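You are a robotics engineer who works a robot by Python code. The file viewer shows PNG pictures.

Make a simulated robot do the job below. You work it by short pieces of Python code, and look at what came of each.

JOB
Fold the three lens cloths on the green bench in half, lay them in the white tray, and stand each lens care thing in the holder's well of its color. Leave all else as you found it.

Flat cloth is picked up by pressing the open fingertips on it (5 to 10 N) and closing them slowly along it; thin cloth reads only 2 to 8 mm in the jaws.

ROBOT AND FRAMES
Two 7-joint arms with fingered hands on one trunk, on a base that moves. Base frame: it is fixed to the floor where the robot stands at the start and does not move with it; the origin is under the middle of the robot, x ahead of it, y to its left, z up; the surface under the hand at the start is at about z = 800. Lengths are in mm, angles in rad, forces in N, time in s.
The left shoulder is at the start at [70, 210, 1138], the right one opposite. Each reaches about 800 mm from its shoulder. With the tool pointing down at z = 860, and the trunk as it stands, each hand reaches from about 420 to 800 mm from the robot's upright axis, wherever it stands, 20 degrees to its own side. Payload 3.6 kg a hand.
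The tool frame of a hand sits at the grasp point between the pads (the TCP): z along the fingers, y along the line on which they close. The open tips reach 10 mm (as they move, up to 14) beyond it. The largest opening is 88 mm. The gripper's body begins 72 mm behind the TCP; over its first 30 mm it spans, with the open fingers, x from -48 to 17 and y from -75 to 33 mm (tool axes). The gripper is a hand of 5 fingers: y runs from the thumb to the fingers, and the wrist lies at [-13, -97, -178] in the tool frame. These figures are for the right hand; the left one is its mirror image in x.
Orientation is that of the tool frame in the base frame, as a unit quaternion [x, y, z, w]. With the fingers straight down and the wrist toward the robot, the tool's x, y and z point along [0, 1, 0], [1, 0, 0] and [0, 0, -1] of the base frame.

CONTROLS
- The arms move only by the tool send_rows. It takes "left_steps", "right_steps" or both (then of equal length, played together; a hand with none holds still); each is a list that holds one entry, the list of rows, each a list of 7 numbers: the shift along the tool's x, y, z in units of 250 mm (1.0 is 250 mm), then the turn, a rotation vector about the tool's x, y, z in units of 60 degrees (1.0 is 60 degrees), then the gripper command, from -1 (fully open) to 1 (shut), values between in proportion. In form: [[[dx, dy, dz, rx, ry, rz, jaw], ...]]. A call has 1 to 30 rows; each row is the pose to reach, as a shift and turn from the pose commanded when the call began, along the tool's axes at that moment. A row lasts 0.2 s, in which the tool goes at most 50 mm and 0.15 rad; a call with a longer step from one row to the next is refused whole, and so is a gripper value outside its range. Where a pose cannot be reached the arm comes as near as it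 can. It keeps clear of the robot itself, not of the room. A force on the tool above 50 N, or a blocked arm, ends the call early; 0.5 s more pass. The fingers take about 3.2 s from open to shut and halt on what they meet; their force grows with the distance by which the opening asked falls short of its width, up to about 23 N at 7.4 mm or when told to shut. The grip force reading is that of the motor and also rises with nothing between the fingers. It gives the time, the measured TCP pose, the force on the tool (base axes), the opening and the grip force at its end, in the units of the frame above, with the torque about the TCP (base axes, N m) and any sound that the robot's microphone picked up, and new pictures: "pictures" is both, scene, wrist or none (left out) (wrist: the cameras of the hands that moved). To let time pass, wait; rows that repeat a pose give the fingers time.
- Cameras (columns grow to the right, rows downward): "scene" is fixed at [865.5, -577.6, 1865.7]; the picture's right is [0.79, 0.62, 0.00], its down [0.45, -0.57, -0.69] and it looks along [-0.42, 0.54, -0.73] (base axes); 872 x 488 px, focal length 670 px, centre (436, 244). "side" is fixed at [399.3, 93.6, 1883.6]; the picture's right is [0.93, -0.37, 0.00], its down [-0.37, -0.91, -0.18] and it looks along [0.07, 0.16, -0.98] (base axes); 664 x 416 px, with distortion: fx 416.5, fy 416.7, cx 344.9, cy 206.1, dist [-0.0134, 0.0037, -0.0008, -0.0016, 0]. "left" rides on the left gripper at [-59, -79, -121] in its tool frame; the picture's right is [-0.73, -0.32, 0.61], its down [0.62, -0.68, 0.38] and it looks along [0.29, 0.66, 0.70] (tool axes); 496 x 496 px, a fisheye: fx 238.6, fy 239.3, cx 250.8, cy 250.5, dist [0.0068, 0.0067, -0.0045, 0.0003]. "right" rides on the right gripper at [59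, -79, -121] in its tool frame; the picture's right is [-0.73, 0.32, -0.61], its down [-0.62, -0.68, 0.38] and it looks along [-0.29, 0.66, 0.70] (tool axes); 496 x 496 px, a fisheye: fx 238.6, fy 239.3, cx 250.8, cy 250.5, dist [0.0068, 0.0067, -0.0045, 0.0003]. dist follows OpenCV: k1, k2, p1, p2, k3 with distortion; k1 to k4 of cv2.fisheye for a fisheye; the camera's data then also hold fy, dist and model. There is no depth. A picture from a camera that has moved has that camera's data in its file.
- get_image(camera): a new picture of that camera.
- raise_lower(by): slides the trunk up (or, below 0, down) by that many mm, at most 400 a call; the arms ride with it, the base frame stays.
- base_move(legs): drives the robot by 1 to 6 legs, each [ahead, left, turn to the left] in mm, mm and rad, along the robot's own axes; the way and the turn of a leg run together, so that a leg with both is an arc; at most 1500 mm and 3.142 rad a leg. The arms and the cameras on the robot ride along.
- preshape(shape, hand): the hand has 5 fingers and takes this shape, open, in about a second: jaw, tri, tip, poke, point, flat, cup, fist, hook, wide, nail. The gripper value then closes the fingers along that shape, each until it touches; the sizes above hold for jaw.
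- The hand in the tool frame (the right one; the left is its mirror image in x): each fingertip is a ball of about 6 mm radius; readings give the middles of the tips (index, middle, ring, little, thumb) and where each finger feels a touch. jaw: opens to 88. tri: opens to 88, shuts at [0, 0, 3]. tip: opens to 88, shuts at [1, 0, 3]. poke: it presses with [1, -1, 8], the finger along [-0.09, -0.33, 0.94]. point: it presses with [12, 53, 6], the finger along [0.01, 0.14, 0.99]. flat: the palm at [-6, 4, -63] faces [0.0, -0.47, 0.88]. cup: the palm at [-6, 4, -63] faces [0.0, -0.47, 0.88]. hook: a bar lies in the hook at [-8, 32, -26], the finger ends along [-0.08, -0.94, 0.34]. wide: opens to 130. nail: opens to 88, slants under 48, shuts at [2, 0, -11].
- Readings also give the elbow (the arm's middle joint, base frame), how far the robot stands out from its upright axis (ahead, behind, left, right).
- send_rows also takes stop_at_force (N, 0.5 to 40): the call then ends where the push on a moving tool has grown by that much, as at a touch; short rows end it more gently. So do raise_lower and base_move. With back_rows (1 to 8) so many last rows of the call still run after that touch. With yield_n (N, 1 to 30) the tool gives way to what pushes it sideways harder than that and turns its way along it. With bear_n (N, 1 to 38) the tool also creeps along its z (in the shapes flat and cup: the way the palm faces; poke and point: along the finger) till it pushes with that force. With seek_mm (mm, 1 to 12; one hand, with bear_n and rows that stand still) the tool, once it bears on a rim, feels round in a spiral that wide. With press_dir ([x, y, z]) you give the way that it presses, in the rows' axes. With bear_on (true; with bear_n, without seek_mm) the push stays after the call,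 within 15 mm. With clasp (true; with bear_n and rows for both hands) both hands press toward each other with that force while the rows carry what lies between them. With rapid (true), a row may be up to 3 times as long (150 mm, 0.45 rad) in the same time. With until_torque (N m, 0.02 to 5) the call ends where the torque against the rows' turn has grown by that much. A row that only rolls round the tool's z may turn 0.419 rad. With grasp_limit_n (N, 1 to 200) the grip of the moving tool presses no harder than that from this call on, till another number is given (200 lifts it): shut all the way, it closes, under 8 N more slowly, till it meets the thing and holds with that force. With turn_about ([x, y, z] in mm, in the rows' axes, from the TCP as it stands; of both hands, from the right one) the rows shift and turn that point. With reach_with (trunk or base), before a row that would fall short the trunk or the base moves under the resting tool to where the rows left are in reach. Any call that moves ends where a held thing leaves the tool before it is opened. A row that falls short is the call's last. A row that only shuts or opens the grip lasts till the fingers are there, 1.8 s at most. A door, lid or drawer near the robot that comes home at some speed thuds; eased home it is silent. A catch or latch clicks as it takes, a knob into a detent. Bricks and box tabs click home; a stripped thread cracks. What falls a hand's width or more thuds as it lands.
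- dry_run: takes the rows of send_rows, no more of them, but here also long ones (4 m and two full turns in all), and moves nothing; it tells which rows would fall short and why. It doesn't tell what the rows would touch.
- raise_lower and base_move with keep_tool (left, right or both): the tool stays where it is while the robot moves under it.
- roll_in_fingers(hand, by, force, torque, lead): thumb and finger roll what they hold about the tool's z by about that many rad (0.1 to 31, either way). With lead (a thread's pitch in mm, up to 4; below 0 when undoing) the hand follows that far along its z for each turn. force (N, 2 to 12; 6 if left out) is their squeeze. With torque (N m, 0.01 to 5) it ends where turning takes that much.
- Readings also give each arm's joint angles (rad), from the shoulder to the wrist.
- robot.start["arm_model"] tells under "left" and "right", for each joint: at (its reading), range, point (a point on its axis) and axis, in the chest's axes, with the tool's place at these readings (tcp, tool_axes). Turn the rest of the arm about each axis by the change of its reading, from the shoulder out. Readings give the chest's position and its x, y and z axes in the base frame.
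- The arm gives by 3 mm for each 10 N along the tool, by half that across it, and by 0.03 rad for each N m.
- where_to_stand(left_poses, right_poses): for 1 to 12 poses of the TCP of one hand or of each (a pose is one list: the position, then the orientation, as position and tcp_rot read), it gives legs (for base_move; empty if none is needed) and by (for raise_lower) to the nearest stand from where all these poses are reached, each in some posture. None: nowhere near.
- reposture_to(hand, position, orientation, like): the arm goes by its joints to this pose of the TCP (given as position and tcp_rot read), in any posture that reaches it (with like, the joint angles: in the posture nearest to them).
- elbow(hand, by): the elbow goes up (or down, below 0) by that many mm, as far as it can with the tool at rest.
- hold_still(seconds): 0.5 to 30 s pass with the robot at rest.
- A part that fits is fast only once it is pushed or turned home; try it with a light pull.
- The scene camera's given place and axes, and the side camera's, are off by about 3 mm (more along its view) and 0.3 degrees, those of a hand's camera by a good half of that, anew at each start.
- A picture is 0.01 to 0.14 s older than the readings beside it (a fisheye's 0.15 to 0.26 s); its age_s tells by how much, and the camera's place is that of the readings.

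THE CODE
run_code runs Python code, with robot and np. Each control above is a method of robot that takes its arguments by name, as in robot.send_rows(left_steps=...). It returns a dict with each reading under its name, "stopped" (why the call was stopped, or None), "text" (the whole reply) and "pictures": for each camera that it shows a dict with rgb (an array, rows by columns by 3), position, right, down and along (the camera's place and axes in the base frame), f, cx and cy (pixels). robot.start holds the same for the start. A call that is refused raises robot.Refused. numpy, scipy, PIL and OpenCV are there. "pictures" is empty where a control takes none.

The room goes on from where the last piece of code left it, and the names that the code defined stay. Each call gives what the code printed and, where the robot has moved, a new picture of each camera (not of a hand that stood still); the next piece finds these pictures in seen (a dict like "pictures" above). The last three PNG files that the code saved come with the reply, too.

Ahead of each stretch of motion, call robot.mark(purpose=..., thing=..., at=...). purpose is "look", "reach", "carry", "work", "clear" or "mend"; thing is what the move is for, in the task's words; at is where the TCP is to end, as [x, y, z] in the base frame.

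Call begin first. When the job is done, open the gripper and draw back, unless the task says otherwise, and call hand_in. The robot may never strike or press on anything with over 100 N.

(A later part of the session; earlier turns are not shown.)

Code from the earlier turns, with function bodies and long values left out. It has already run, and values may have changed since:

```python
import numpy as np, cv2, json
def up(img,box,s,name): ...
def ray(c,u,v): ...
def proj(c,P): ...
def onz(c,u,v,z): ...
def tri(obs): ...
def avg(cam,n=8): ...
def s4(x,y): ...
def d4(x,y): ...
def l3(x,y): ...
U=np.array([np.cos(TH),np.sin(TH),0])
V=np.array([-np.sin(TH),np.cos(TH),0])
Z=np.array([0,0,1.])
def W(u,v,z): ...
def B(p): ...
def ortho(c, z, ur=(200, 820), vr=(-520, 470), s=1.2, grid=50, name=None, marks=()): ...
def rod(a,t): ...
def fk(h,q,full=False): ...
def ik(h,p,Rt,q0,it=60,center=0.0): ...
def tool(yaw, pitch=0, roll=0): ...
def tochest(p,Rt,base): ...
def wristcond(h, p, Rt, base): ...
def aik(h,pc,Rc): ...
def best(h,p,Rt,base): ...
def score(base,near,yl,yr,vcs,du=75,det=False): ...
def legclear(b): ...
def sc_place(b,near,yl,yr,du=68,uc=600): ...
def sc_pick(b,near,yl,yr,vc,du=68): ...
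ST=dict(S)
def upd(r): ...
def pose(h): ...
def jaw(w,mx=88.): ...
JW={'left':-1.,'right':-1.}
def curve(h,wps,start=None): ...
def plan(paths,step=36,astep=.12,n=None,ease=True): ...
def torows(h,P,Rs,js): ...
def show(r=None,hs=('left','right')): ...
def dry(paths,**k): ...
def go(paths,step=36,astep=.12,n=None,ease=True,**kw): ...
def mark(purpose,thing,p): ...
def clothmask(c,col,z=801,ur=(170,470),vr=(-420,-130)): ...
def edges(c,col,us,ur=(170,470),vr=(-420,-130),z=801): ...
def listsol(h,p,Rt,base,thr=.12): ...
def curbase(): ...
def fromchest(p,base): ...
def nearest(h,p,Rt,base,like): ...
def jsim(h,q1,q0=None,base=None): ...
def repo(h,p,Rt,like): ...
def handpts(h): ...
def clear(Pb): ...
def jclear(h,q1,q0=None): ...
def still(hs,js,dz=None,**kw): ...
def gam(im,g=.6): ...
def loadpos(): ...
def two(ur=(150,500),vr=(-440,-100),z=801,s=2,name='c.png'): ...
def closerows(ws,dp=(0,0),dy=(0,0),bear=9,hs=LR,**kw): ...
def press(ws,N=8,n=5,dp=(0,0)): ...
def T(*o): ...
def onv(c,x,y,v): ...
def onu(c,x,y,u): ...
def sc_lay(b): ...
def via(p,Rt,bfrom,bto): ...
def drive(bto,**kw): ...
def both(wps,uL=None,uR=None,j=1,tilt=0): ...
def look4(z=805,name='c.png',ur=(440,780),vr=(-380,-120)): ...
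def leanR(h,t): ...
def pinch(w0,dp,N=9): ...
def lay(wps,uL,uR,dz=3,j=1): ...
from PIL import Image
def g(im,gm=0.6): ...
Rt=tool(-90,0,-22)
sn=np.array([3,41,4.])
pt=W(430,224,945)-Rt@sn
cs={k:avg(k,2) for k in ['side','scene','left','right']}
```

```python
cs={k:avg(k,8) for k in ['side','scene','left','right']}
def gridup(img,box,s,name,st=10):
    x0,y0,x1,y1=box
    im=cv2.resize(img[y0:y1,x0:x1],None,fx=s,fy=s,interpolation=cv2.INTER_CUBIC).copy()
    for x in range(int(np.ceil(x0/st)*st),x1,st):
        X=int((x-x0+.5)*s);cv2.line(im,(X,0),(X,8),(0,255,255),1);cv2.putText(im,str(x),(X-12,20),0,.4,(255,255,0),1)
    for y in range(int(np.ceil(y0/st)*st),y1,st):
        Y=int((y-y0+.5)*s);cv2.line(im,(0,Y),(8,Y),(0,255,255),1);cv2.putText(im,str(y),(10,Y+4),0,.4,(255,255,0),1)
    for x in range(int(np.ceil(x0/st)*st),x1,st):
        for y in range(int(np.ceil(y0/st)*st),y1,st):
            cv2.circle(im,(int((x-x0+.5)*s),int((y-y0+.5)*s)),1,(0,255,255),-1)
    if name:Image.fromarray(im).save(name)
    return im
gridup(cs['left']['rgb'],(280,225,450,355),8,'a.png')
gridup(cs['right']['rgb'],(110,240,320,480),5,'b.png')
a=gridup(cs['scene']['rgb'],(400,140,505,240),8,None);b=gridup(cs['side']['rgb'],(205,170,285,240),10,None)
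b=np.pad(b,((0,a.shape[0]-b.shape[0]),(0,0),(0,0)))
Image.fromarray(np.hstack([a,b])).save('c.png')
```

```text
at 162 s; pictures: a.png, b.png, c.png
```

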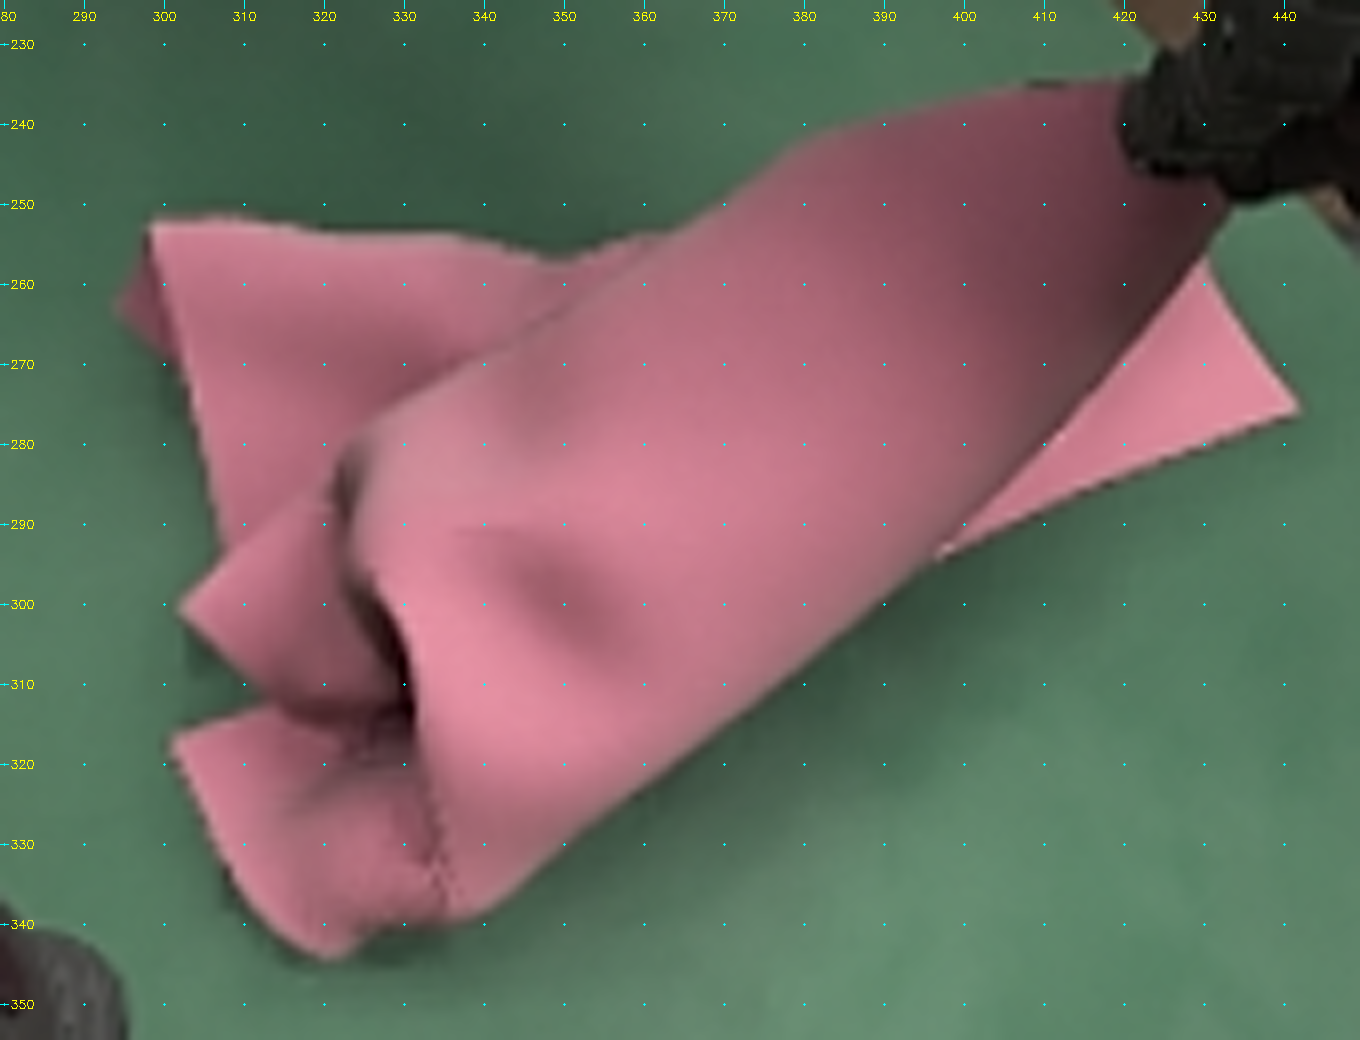

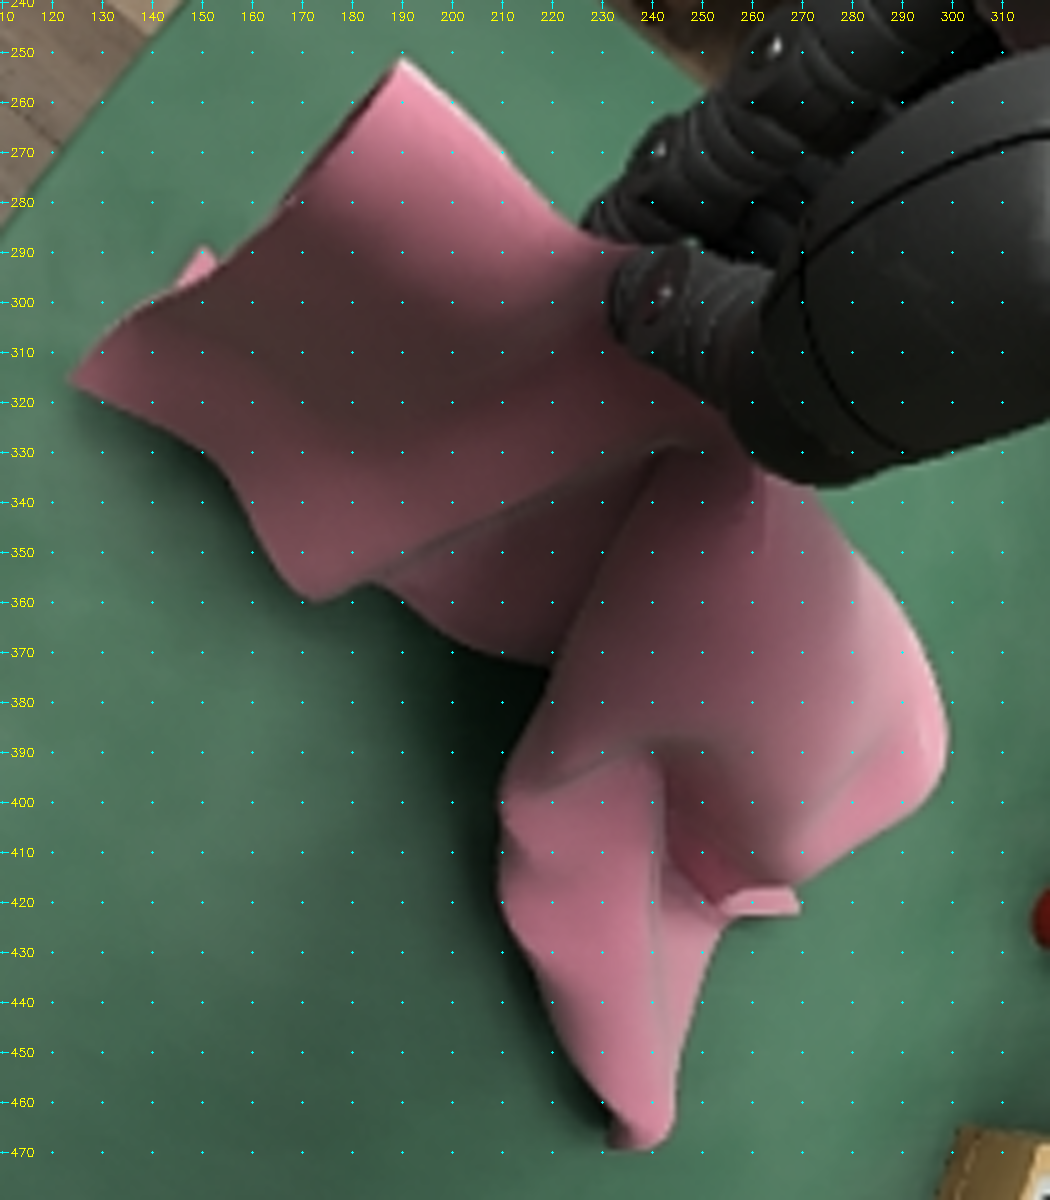

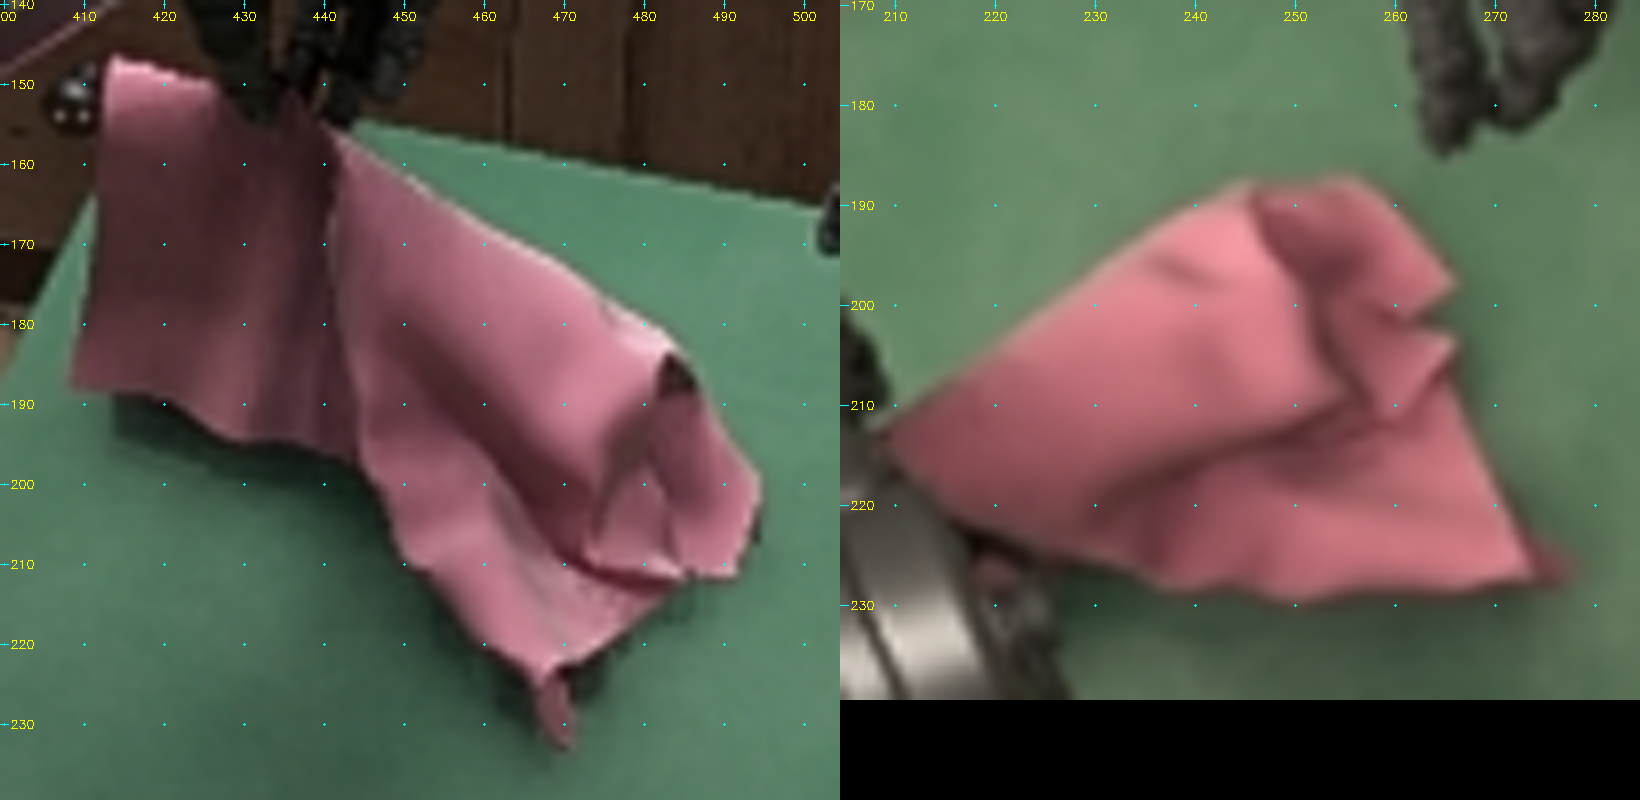

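```python
L,Rr,Sc,Sd=cs['left'],cs['right'],cs['scene'],cs['side']
F={'F0':[(L,294,263),(Sc,471,233.5),(Sd,277.5,227),(Rr,232,468)],
'F1':[(L,298.5,252.5),(Sc,467,223),(Sd,273,227),(Rr,241,467)],
'F2':[(L,307,293),(Sc,483,213),(Sd,264.5,207),(Rr,255,422)],
'F3':[(L,302,300.5),(Sc,485,211),(Sd,266,203.5),(Rr,269,421)],
'F4':[(L,320,287),(Sc,473,209),(Sd,258,212)],
'F5':[(L,326,297),(Sc,483,184),(Sd,252,203)],
'F6':[(L,335,339),(Sd,245,188)],
'F7':[(L,301,317.5),(Sc,491,211.5),(Sd,266,198)],
'F8':[(L,321,344),(Sc,494,199),(Sd,256,187)]}
for k,o in F.items(): print(k,T(*o))
```

```text
F0 (array([373.3, 156.7, 804.7]), np.float64(3.2))
F1 (array([364.2, 161.8, 828.7]), np.float64(1.2))
F2 (array([381.7, 216.5, 812. ]), np.float64(5.6))
F3 (array([390.6, 221.5, 817.1]), np.float64(1.5))
F4 (array([362.8, 218.7, 820.1]), np.float64(1.3))
F5 (array([372. , 246.5, 864.4]), np.float64(5.0))
F6 (array([380.8, 287.1, 833.9]), np.float64(0.9))
F7 (array([401. , 236.9, 805.6]), np.float64(0.5))
F8 (array([398.2, 278. , 806.7]), np.float64(2.8))
at 162 s; pictures: none, as the robot has not moved
```

```python
Rt=tool(-90,18,-6);th=np.array([-.7,-42,2.1])
def thp(u,v,z,R=Rt): return W(u,v,z)-R@th
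for p in [(392,252,812),(408,268,808),(418,295,808),(416,340,808)]:
    print(p,B(thp(*p)).round(),round(best('left',thp(*p),Rt,curbase())[0],2),'index tip',B(thp(*p)+Rt@np.array([-5,41,3.])).round(),'ring',B(thp(*p)+Rt@np.array([23,41,0.])).round())
mark('mend','pink lens cloth',thp(392,252,812))
r=go({'left':[(thp(403,256,865),Rt,None),(thp(392,252,812),Rt,None)]},step=30)
show()
cs={k:avg(k,2) for k in ['side','scene','left','right']}
Image.fromarray(np.hstack([cs['left']['rgb'],cs['right']['rgb']]).astype(np.uint8)).resize((1984,992),Image.LANCZOS).save('a.png')
up(cs['scene']['rgb'],(380,110,580,250),5,'b.png')
```

```text
(392, 252, 812) [393. 213. 827.] 0.84 index tip [388. 173. 837.] ring [416. 173. 837.]
(408, 268, 808) [409. 229. 823.] 0.8 index tip [404. 189. 833.] ring [432. 189. 833.]
(418, 295, 808) [419. 256. 823.] 0.76 index tip [414. 216. 833.] ring [442. 216. 833.]
(416, 340, 808) [417. 301. 823.] 0.72 index tip [412. 261. 833.] ring [440. 261. 833.]
t 163.9 stopped None base [-114.19  265.48] -20.3 chest z 1146.5
left [392.69 213.   827.1 ] yaw -90.0 z [-0.107, -0.303, -0.947] F [ 0.28 -1.19  0.5 ] w 70.0 g 0.2 q [ 1.03  0.94 -1.4   1.67  2.07 -0.64 -0.97] el [ 270.  597. 1045.]
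right [249.51 276.78 911.9 ] yaw 90.0 z [0.004, -0.001, -1.0] F [ 0.21 -0.83  0.6 ] w 1.0 g 22.7 q [ 1.61  0.19 -1.79  1.85  1.79 -0.74 -0.4 ] el [ 153.  -86. 1153.]
at 164 s; pictures: scene, left, side, a.png, b.png
```

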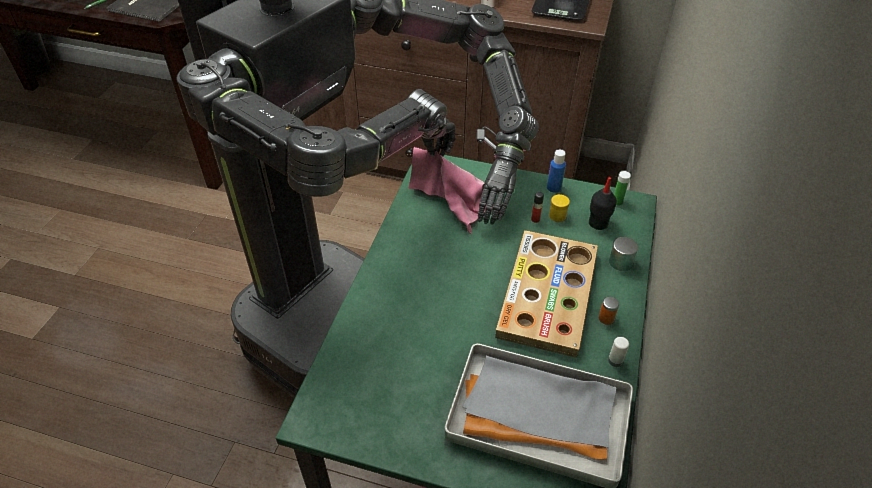

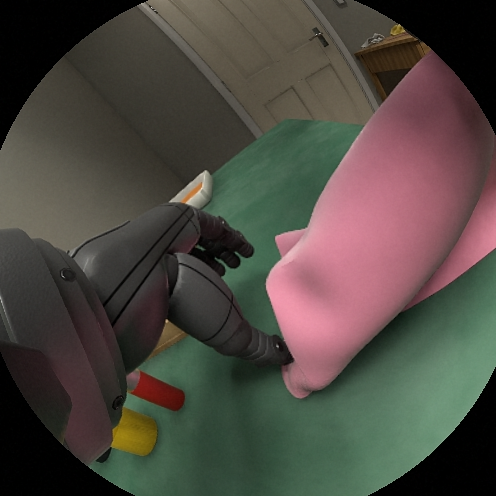

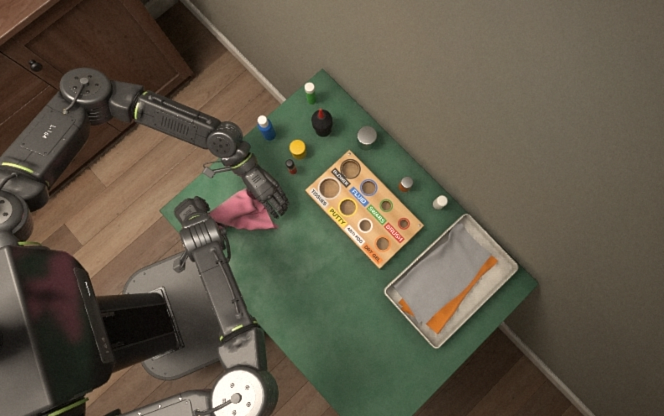

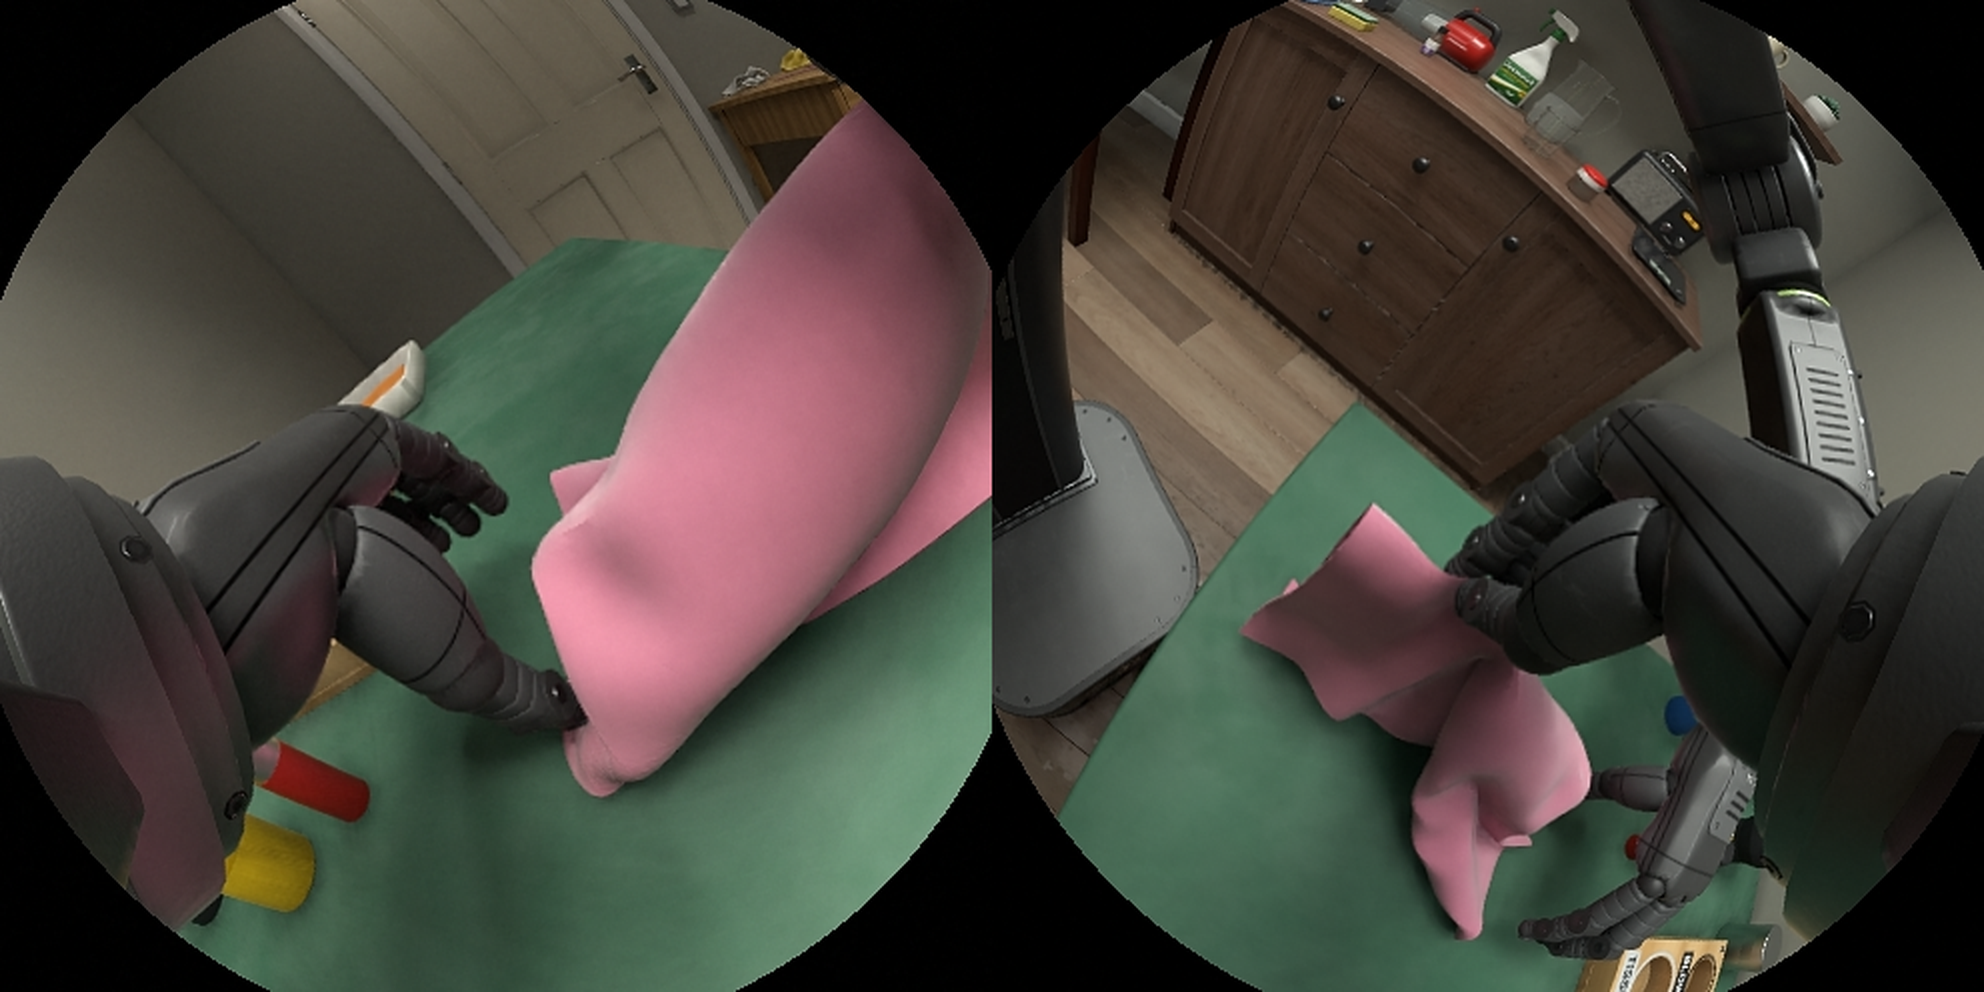

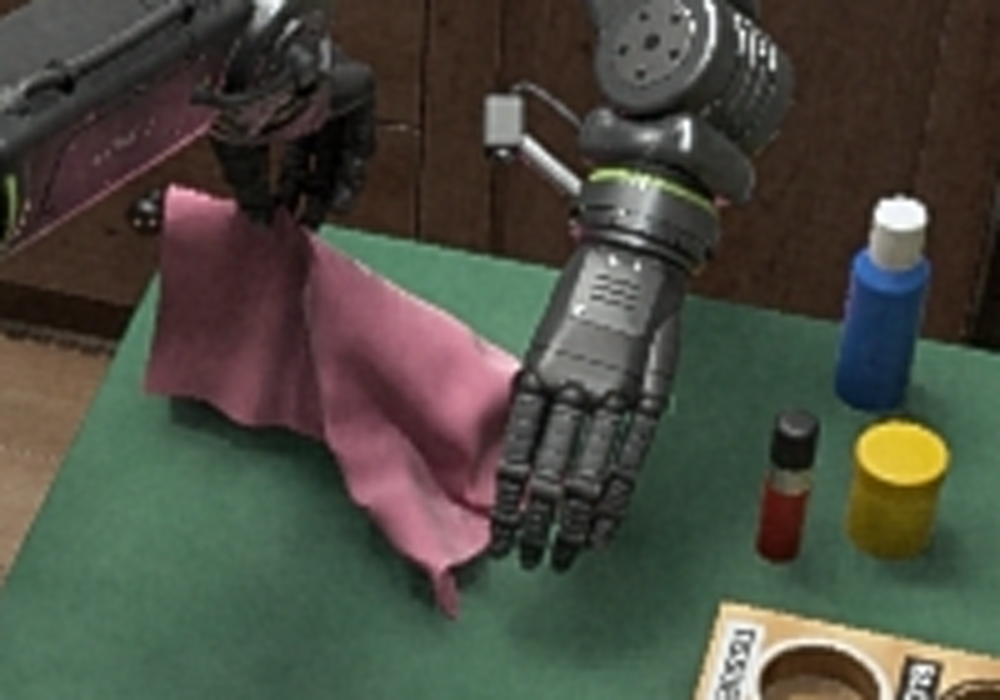

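```python
p0,R0=pose('left')
def rel(dp): return list(R0.T@(dp[0]*U+dp[1]*V+dp[2]*Z)/250)+[0,0,0,JW['left']]
path=[(-2,0,-2),(-2,0,-3),(-2,0,-3),(-2,0,-3),(3,3,-3),(10,10,-3),(17,20,-3),(22,32,-3),(25,44,-3),(27,55,-3),(27,62,-3)]
mark('mend','pink lens cloth',p0+27*U+62*V-3*Z)
r=upd(robot.send_rows(left_steps=[[rel(d) for d in path]],bear_n=6,press_dir=list(map(float,R0.T@-Z))))
show()
cs={k:avg(k,4) for k in ['side','scene','left','right']}
Image.fromarray(np.hstack([cs['left']['rgb'],cs['right']['rgb']]).astype(np.uint8)).resize((1984,992),Image.LANCZOS).save('a.png')
a=gridup(cs['scene']['rgb'],(400,130,525,240),7,None);b=gridup(cs['side']['rgb'],(205,160,290,240),9,None)
b=np.pad(b,((0,a.shape[0]-b.shape[0]),(0,0),(0,0)))
Image.fromarray(np.hstack([a,b])).save('c.png')
```

```text
t 166.7 stopped None base [-114.1   265.44] -20.3 chest z 1146.6
left [419.35 272.46 823.4 ] yaw -90.1 z [-0.105, -0.301, -0.948] F [-0.63 -6.74  8.5 ] w 72.9 g 0.0 q [ 0.94  1.02 -1.28  1.57  2.19 -0.78 -1.17] el [ 253.  620. 1044.]
right [249.02 275.8  912.1 ] yaw 90.0 z [0.004, -0.001, -1.0] F [ 0.32 -0.56 -0.3 ] w 1.0 g 23.1 q [ 1.61  0.19 -1.79  1.84  1.79 -0.74 -0.4 ] el [ 153.  -86. 1153.]
at 167 s; pictures: scene, left, side, a.png, c.png
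```

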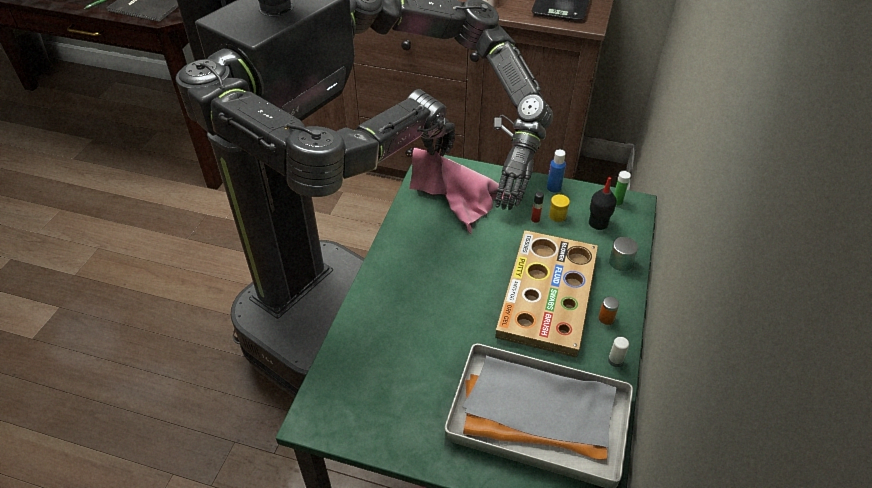

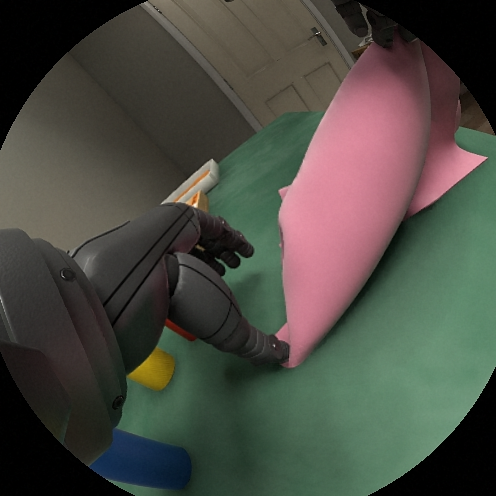

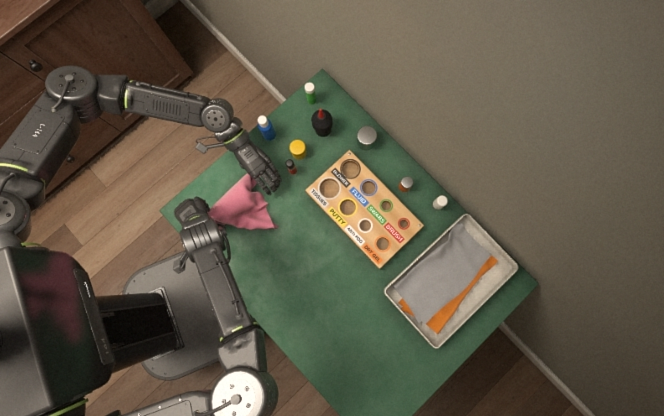

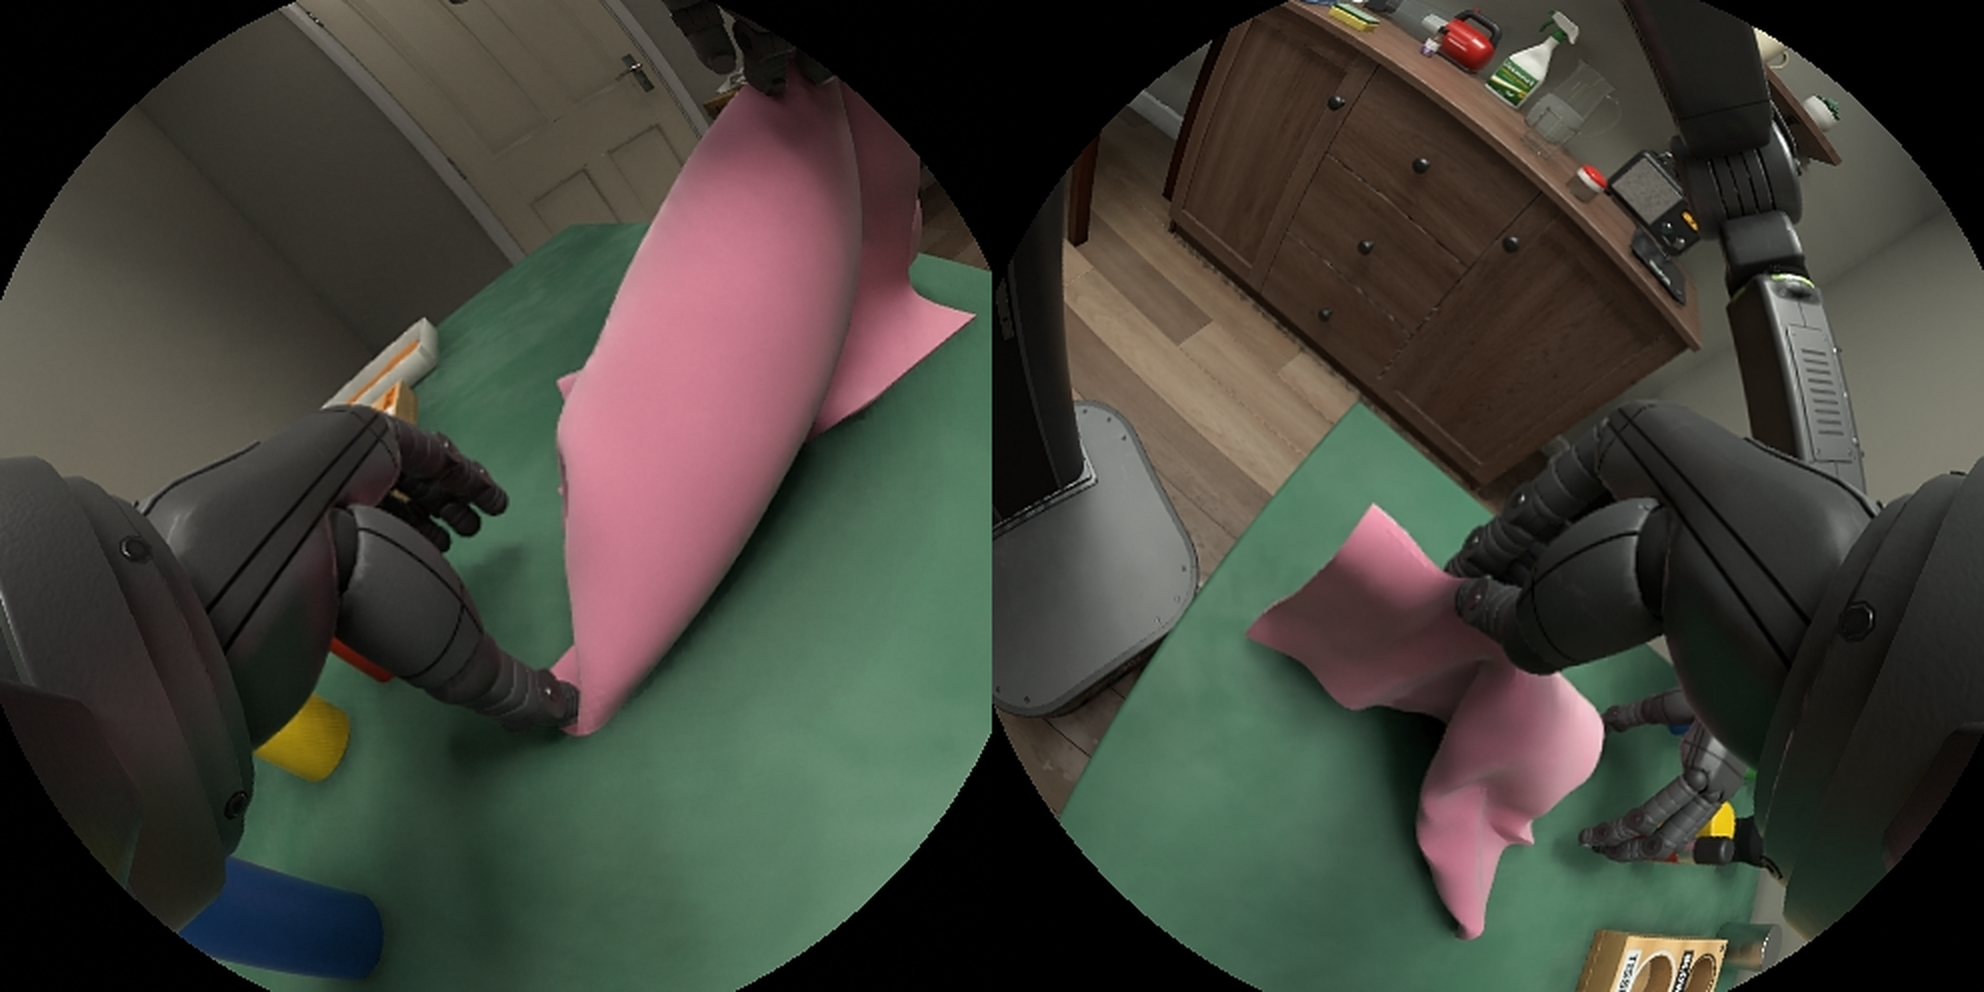

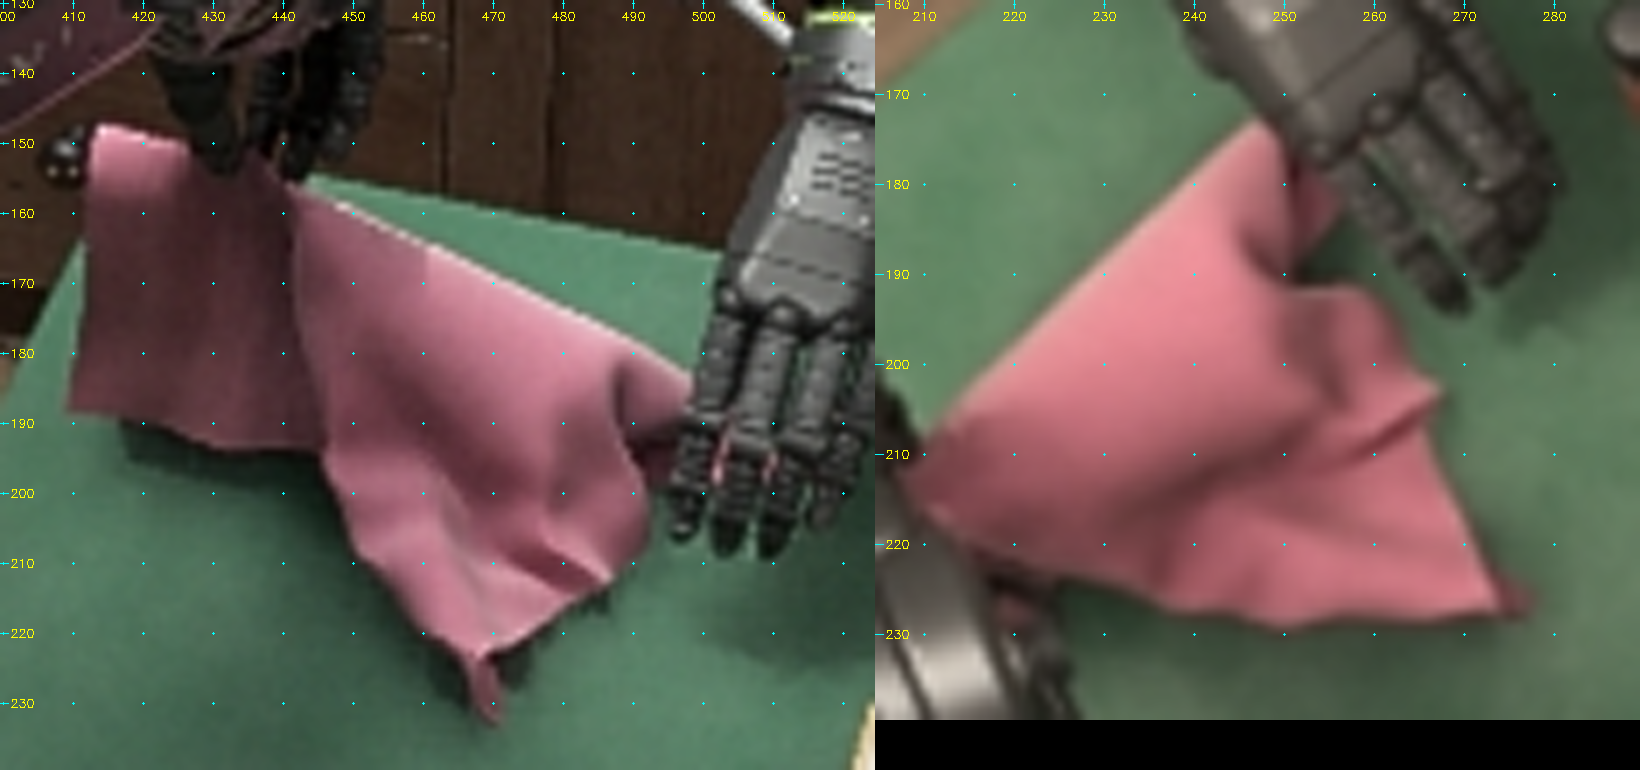

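```python
cs={k:avg(k,10) for k in ['side','scene','left','right']}
L,Rr,Sc,Sd=cs['left'],cs['right'],cs['scene'],cs['side']
def enh(im,lo=40,hi=255): 
    return np.clip((im.astype(float)-lo)*255/(hi-lo),0,255).astype(np.uint8)
gridup(L['rgb'],(255,165,345,380),6,'a.png')
gridup(enh(Rr['rgb'],20,240),(205,320,325,480),8,'b.png')
a=gridup(enh(Sc['rgb'],30,220),(450,165,510,240),12,None,5);b=gridup(enh(Sd['rgb'],60,240),(228,168,284,234),13,None,5)
b=np.pad(b,((0,a.shape[0]-b.shape[0]),(0,0),(0,0)))
Image.fromarray(np.hstack([a,b])).save('c.png')
print('F3',T((Sc,486,212),(Sd,267,203),(Rr,270,421)))
print('G1',T((Sc,492,203),(Sd,259,191)))
print('G2',T((Sc,488,188),(Sd,250,191)))
print('knee',T((Sc,484,188),(Sd,251,202),(L,280,213)))
print(ST['left_fingertips'])
```

```text
F3 (array([393.1, 221.2, 815.3]), np.float64(1.5))
G1 (array([398.5, 264.5, 805.5]), np.float64(1.0))
G2 (array([383.8, 269.2, 844.1]), np.float64(0.2))
knee (array([374.1, 249.5, 852. ]), np.float64(6.9))
[[-4.9, 40.7, 2.9], [10.3, 41.0, 3.1], [23.1, 40.8, 0.1], [36.1, 41.2, -12.1], [3.0, -40.0, 2.1]]
at 167 s; pictures: a.png, b.png, c.png
```

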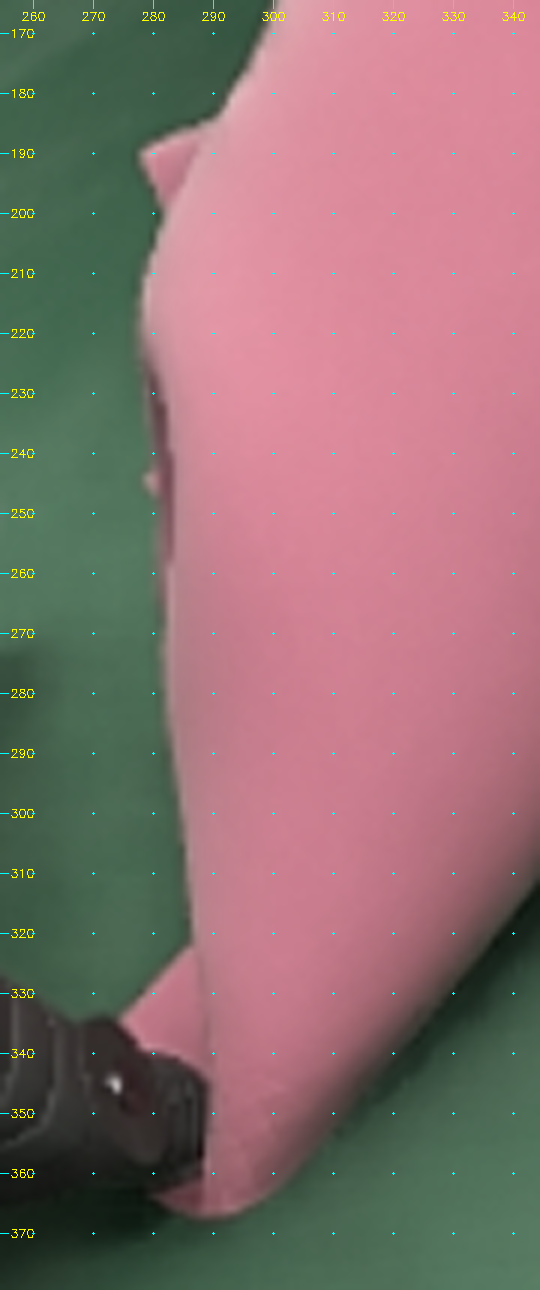

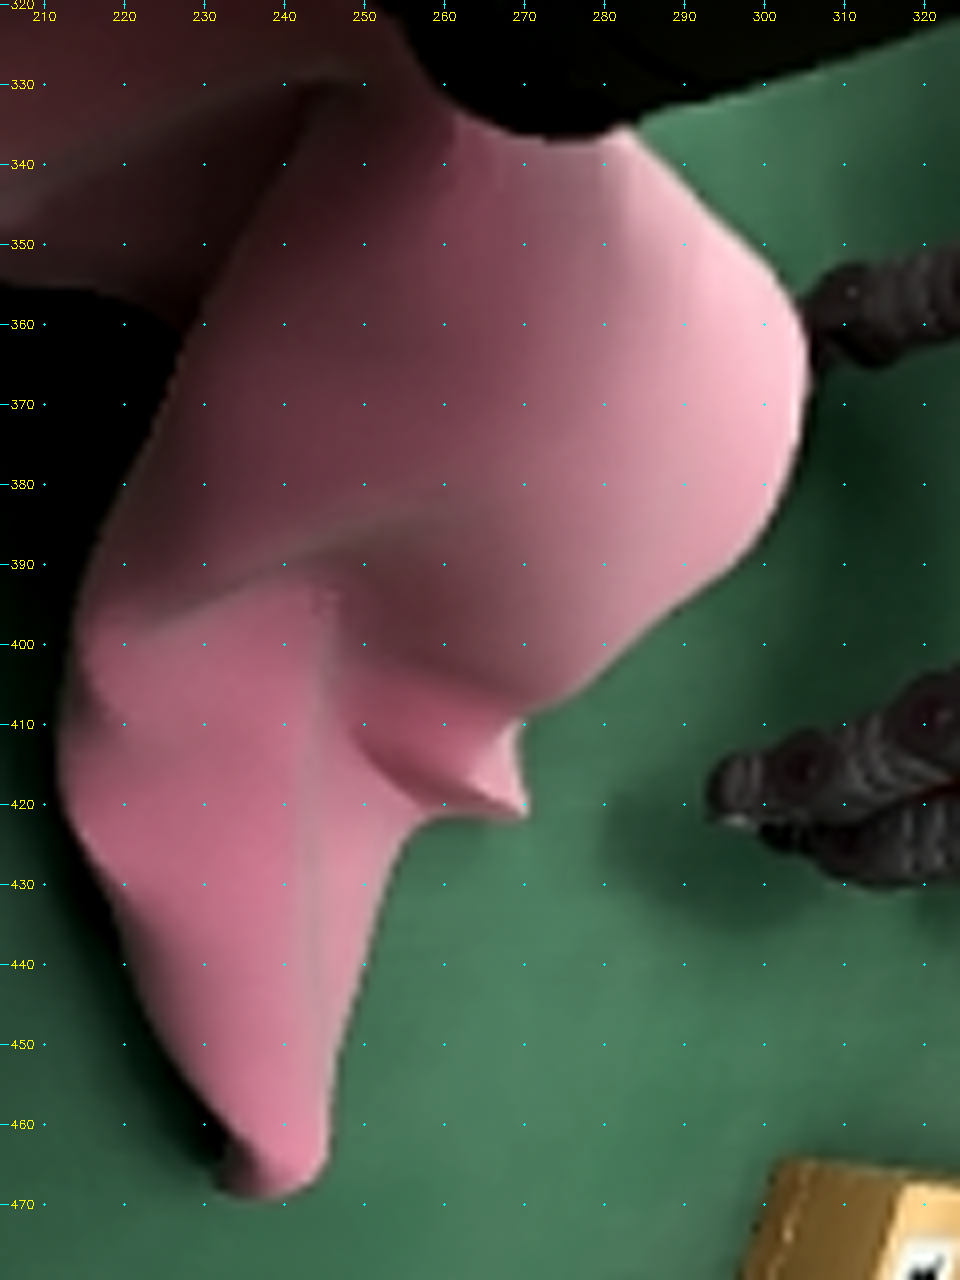

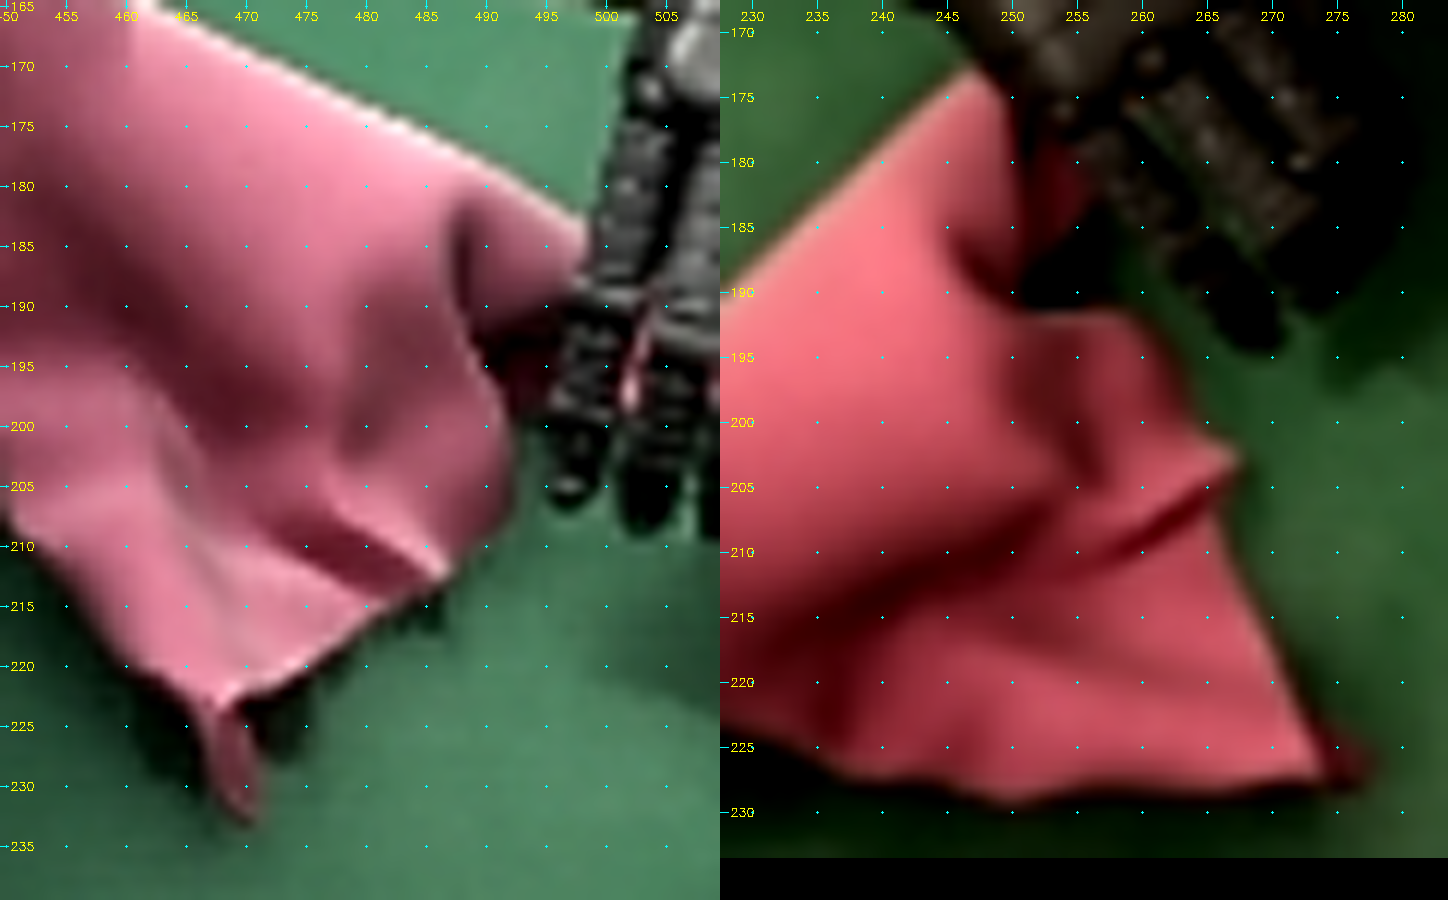

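```python
p0,R0=pose('left')
path=[(-1,6,0),(-3,15,0),(-5,25,0),(-7,33,0),(-8,37,0)]
mark('mend','pink lens cloth',p0-8*U+37*V)
r=upd(robot.send_rows(left_steps=[[rel(d) for d in path]],bear_n=6,press_dir=list(map(float,R0.T@-Z))))
show()
cs={k:avg(k,8) for k in ['side','scene','left','right']}
L,Rr,Sc,Sd=cs['left'],cs['right'],cs['scene'],cs['side']
a=gridup(L['rgb'],(230,20,496,400),3,None,20);b=gridup(enh(Rr['rgb'],20,240),(190,300,340,490),6,None)
Image.fromarray(np.hstack([a,b])).save('a.png')
a=gridup(enh(Sc['rgb'],30,220),(440,160,520,240),11,None,5);b=gridup(enh(Sd['rgb'],60,240),(222,160,284,234),11,None,5)
b=np.pad(b,((0,a.shape[0]-b.shape[0]),(0,0),(0,0)))
Image.fromarray(np.hstack([a,b])).save('c.png')
```

```text
t 168.2 stopped None base [-114.15  265.57] -20.3 chest z 1146.5
left [412.44 310.69 822.4 ] yaw -90.1 z [-0.103, -0.302, -0.948] F [ 0.41 -5.22  5.5 ] w 69.3 g 0.1 q [ 0.88  1.11 -1.23  1.6   2.25 -0.81 -1.25] el [ 236.  644. 1051.]
right [249.37 276.41 912.  ] yaw 90.0 z [0.004, -0.001, -1.0] F [ 0.51 -1.17 -0.1 ] w 1.0 g 22.4 q [ 1.61  0.19 -1.79  1.84  1.79 -0.74 -0.4 ] el [ 153.  -86. 1153.]
at 168 s; pictures: scene, left, side, a.png, c.png
```

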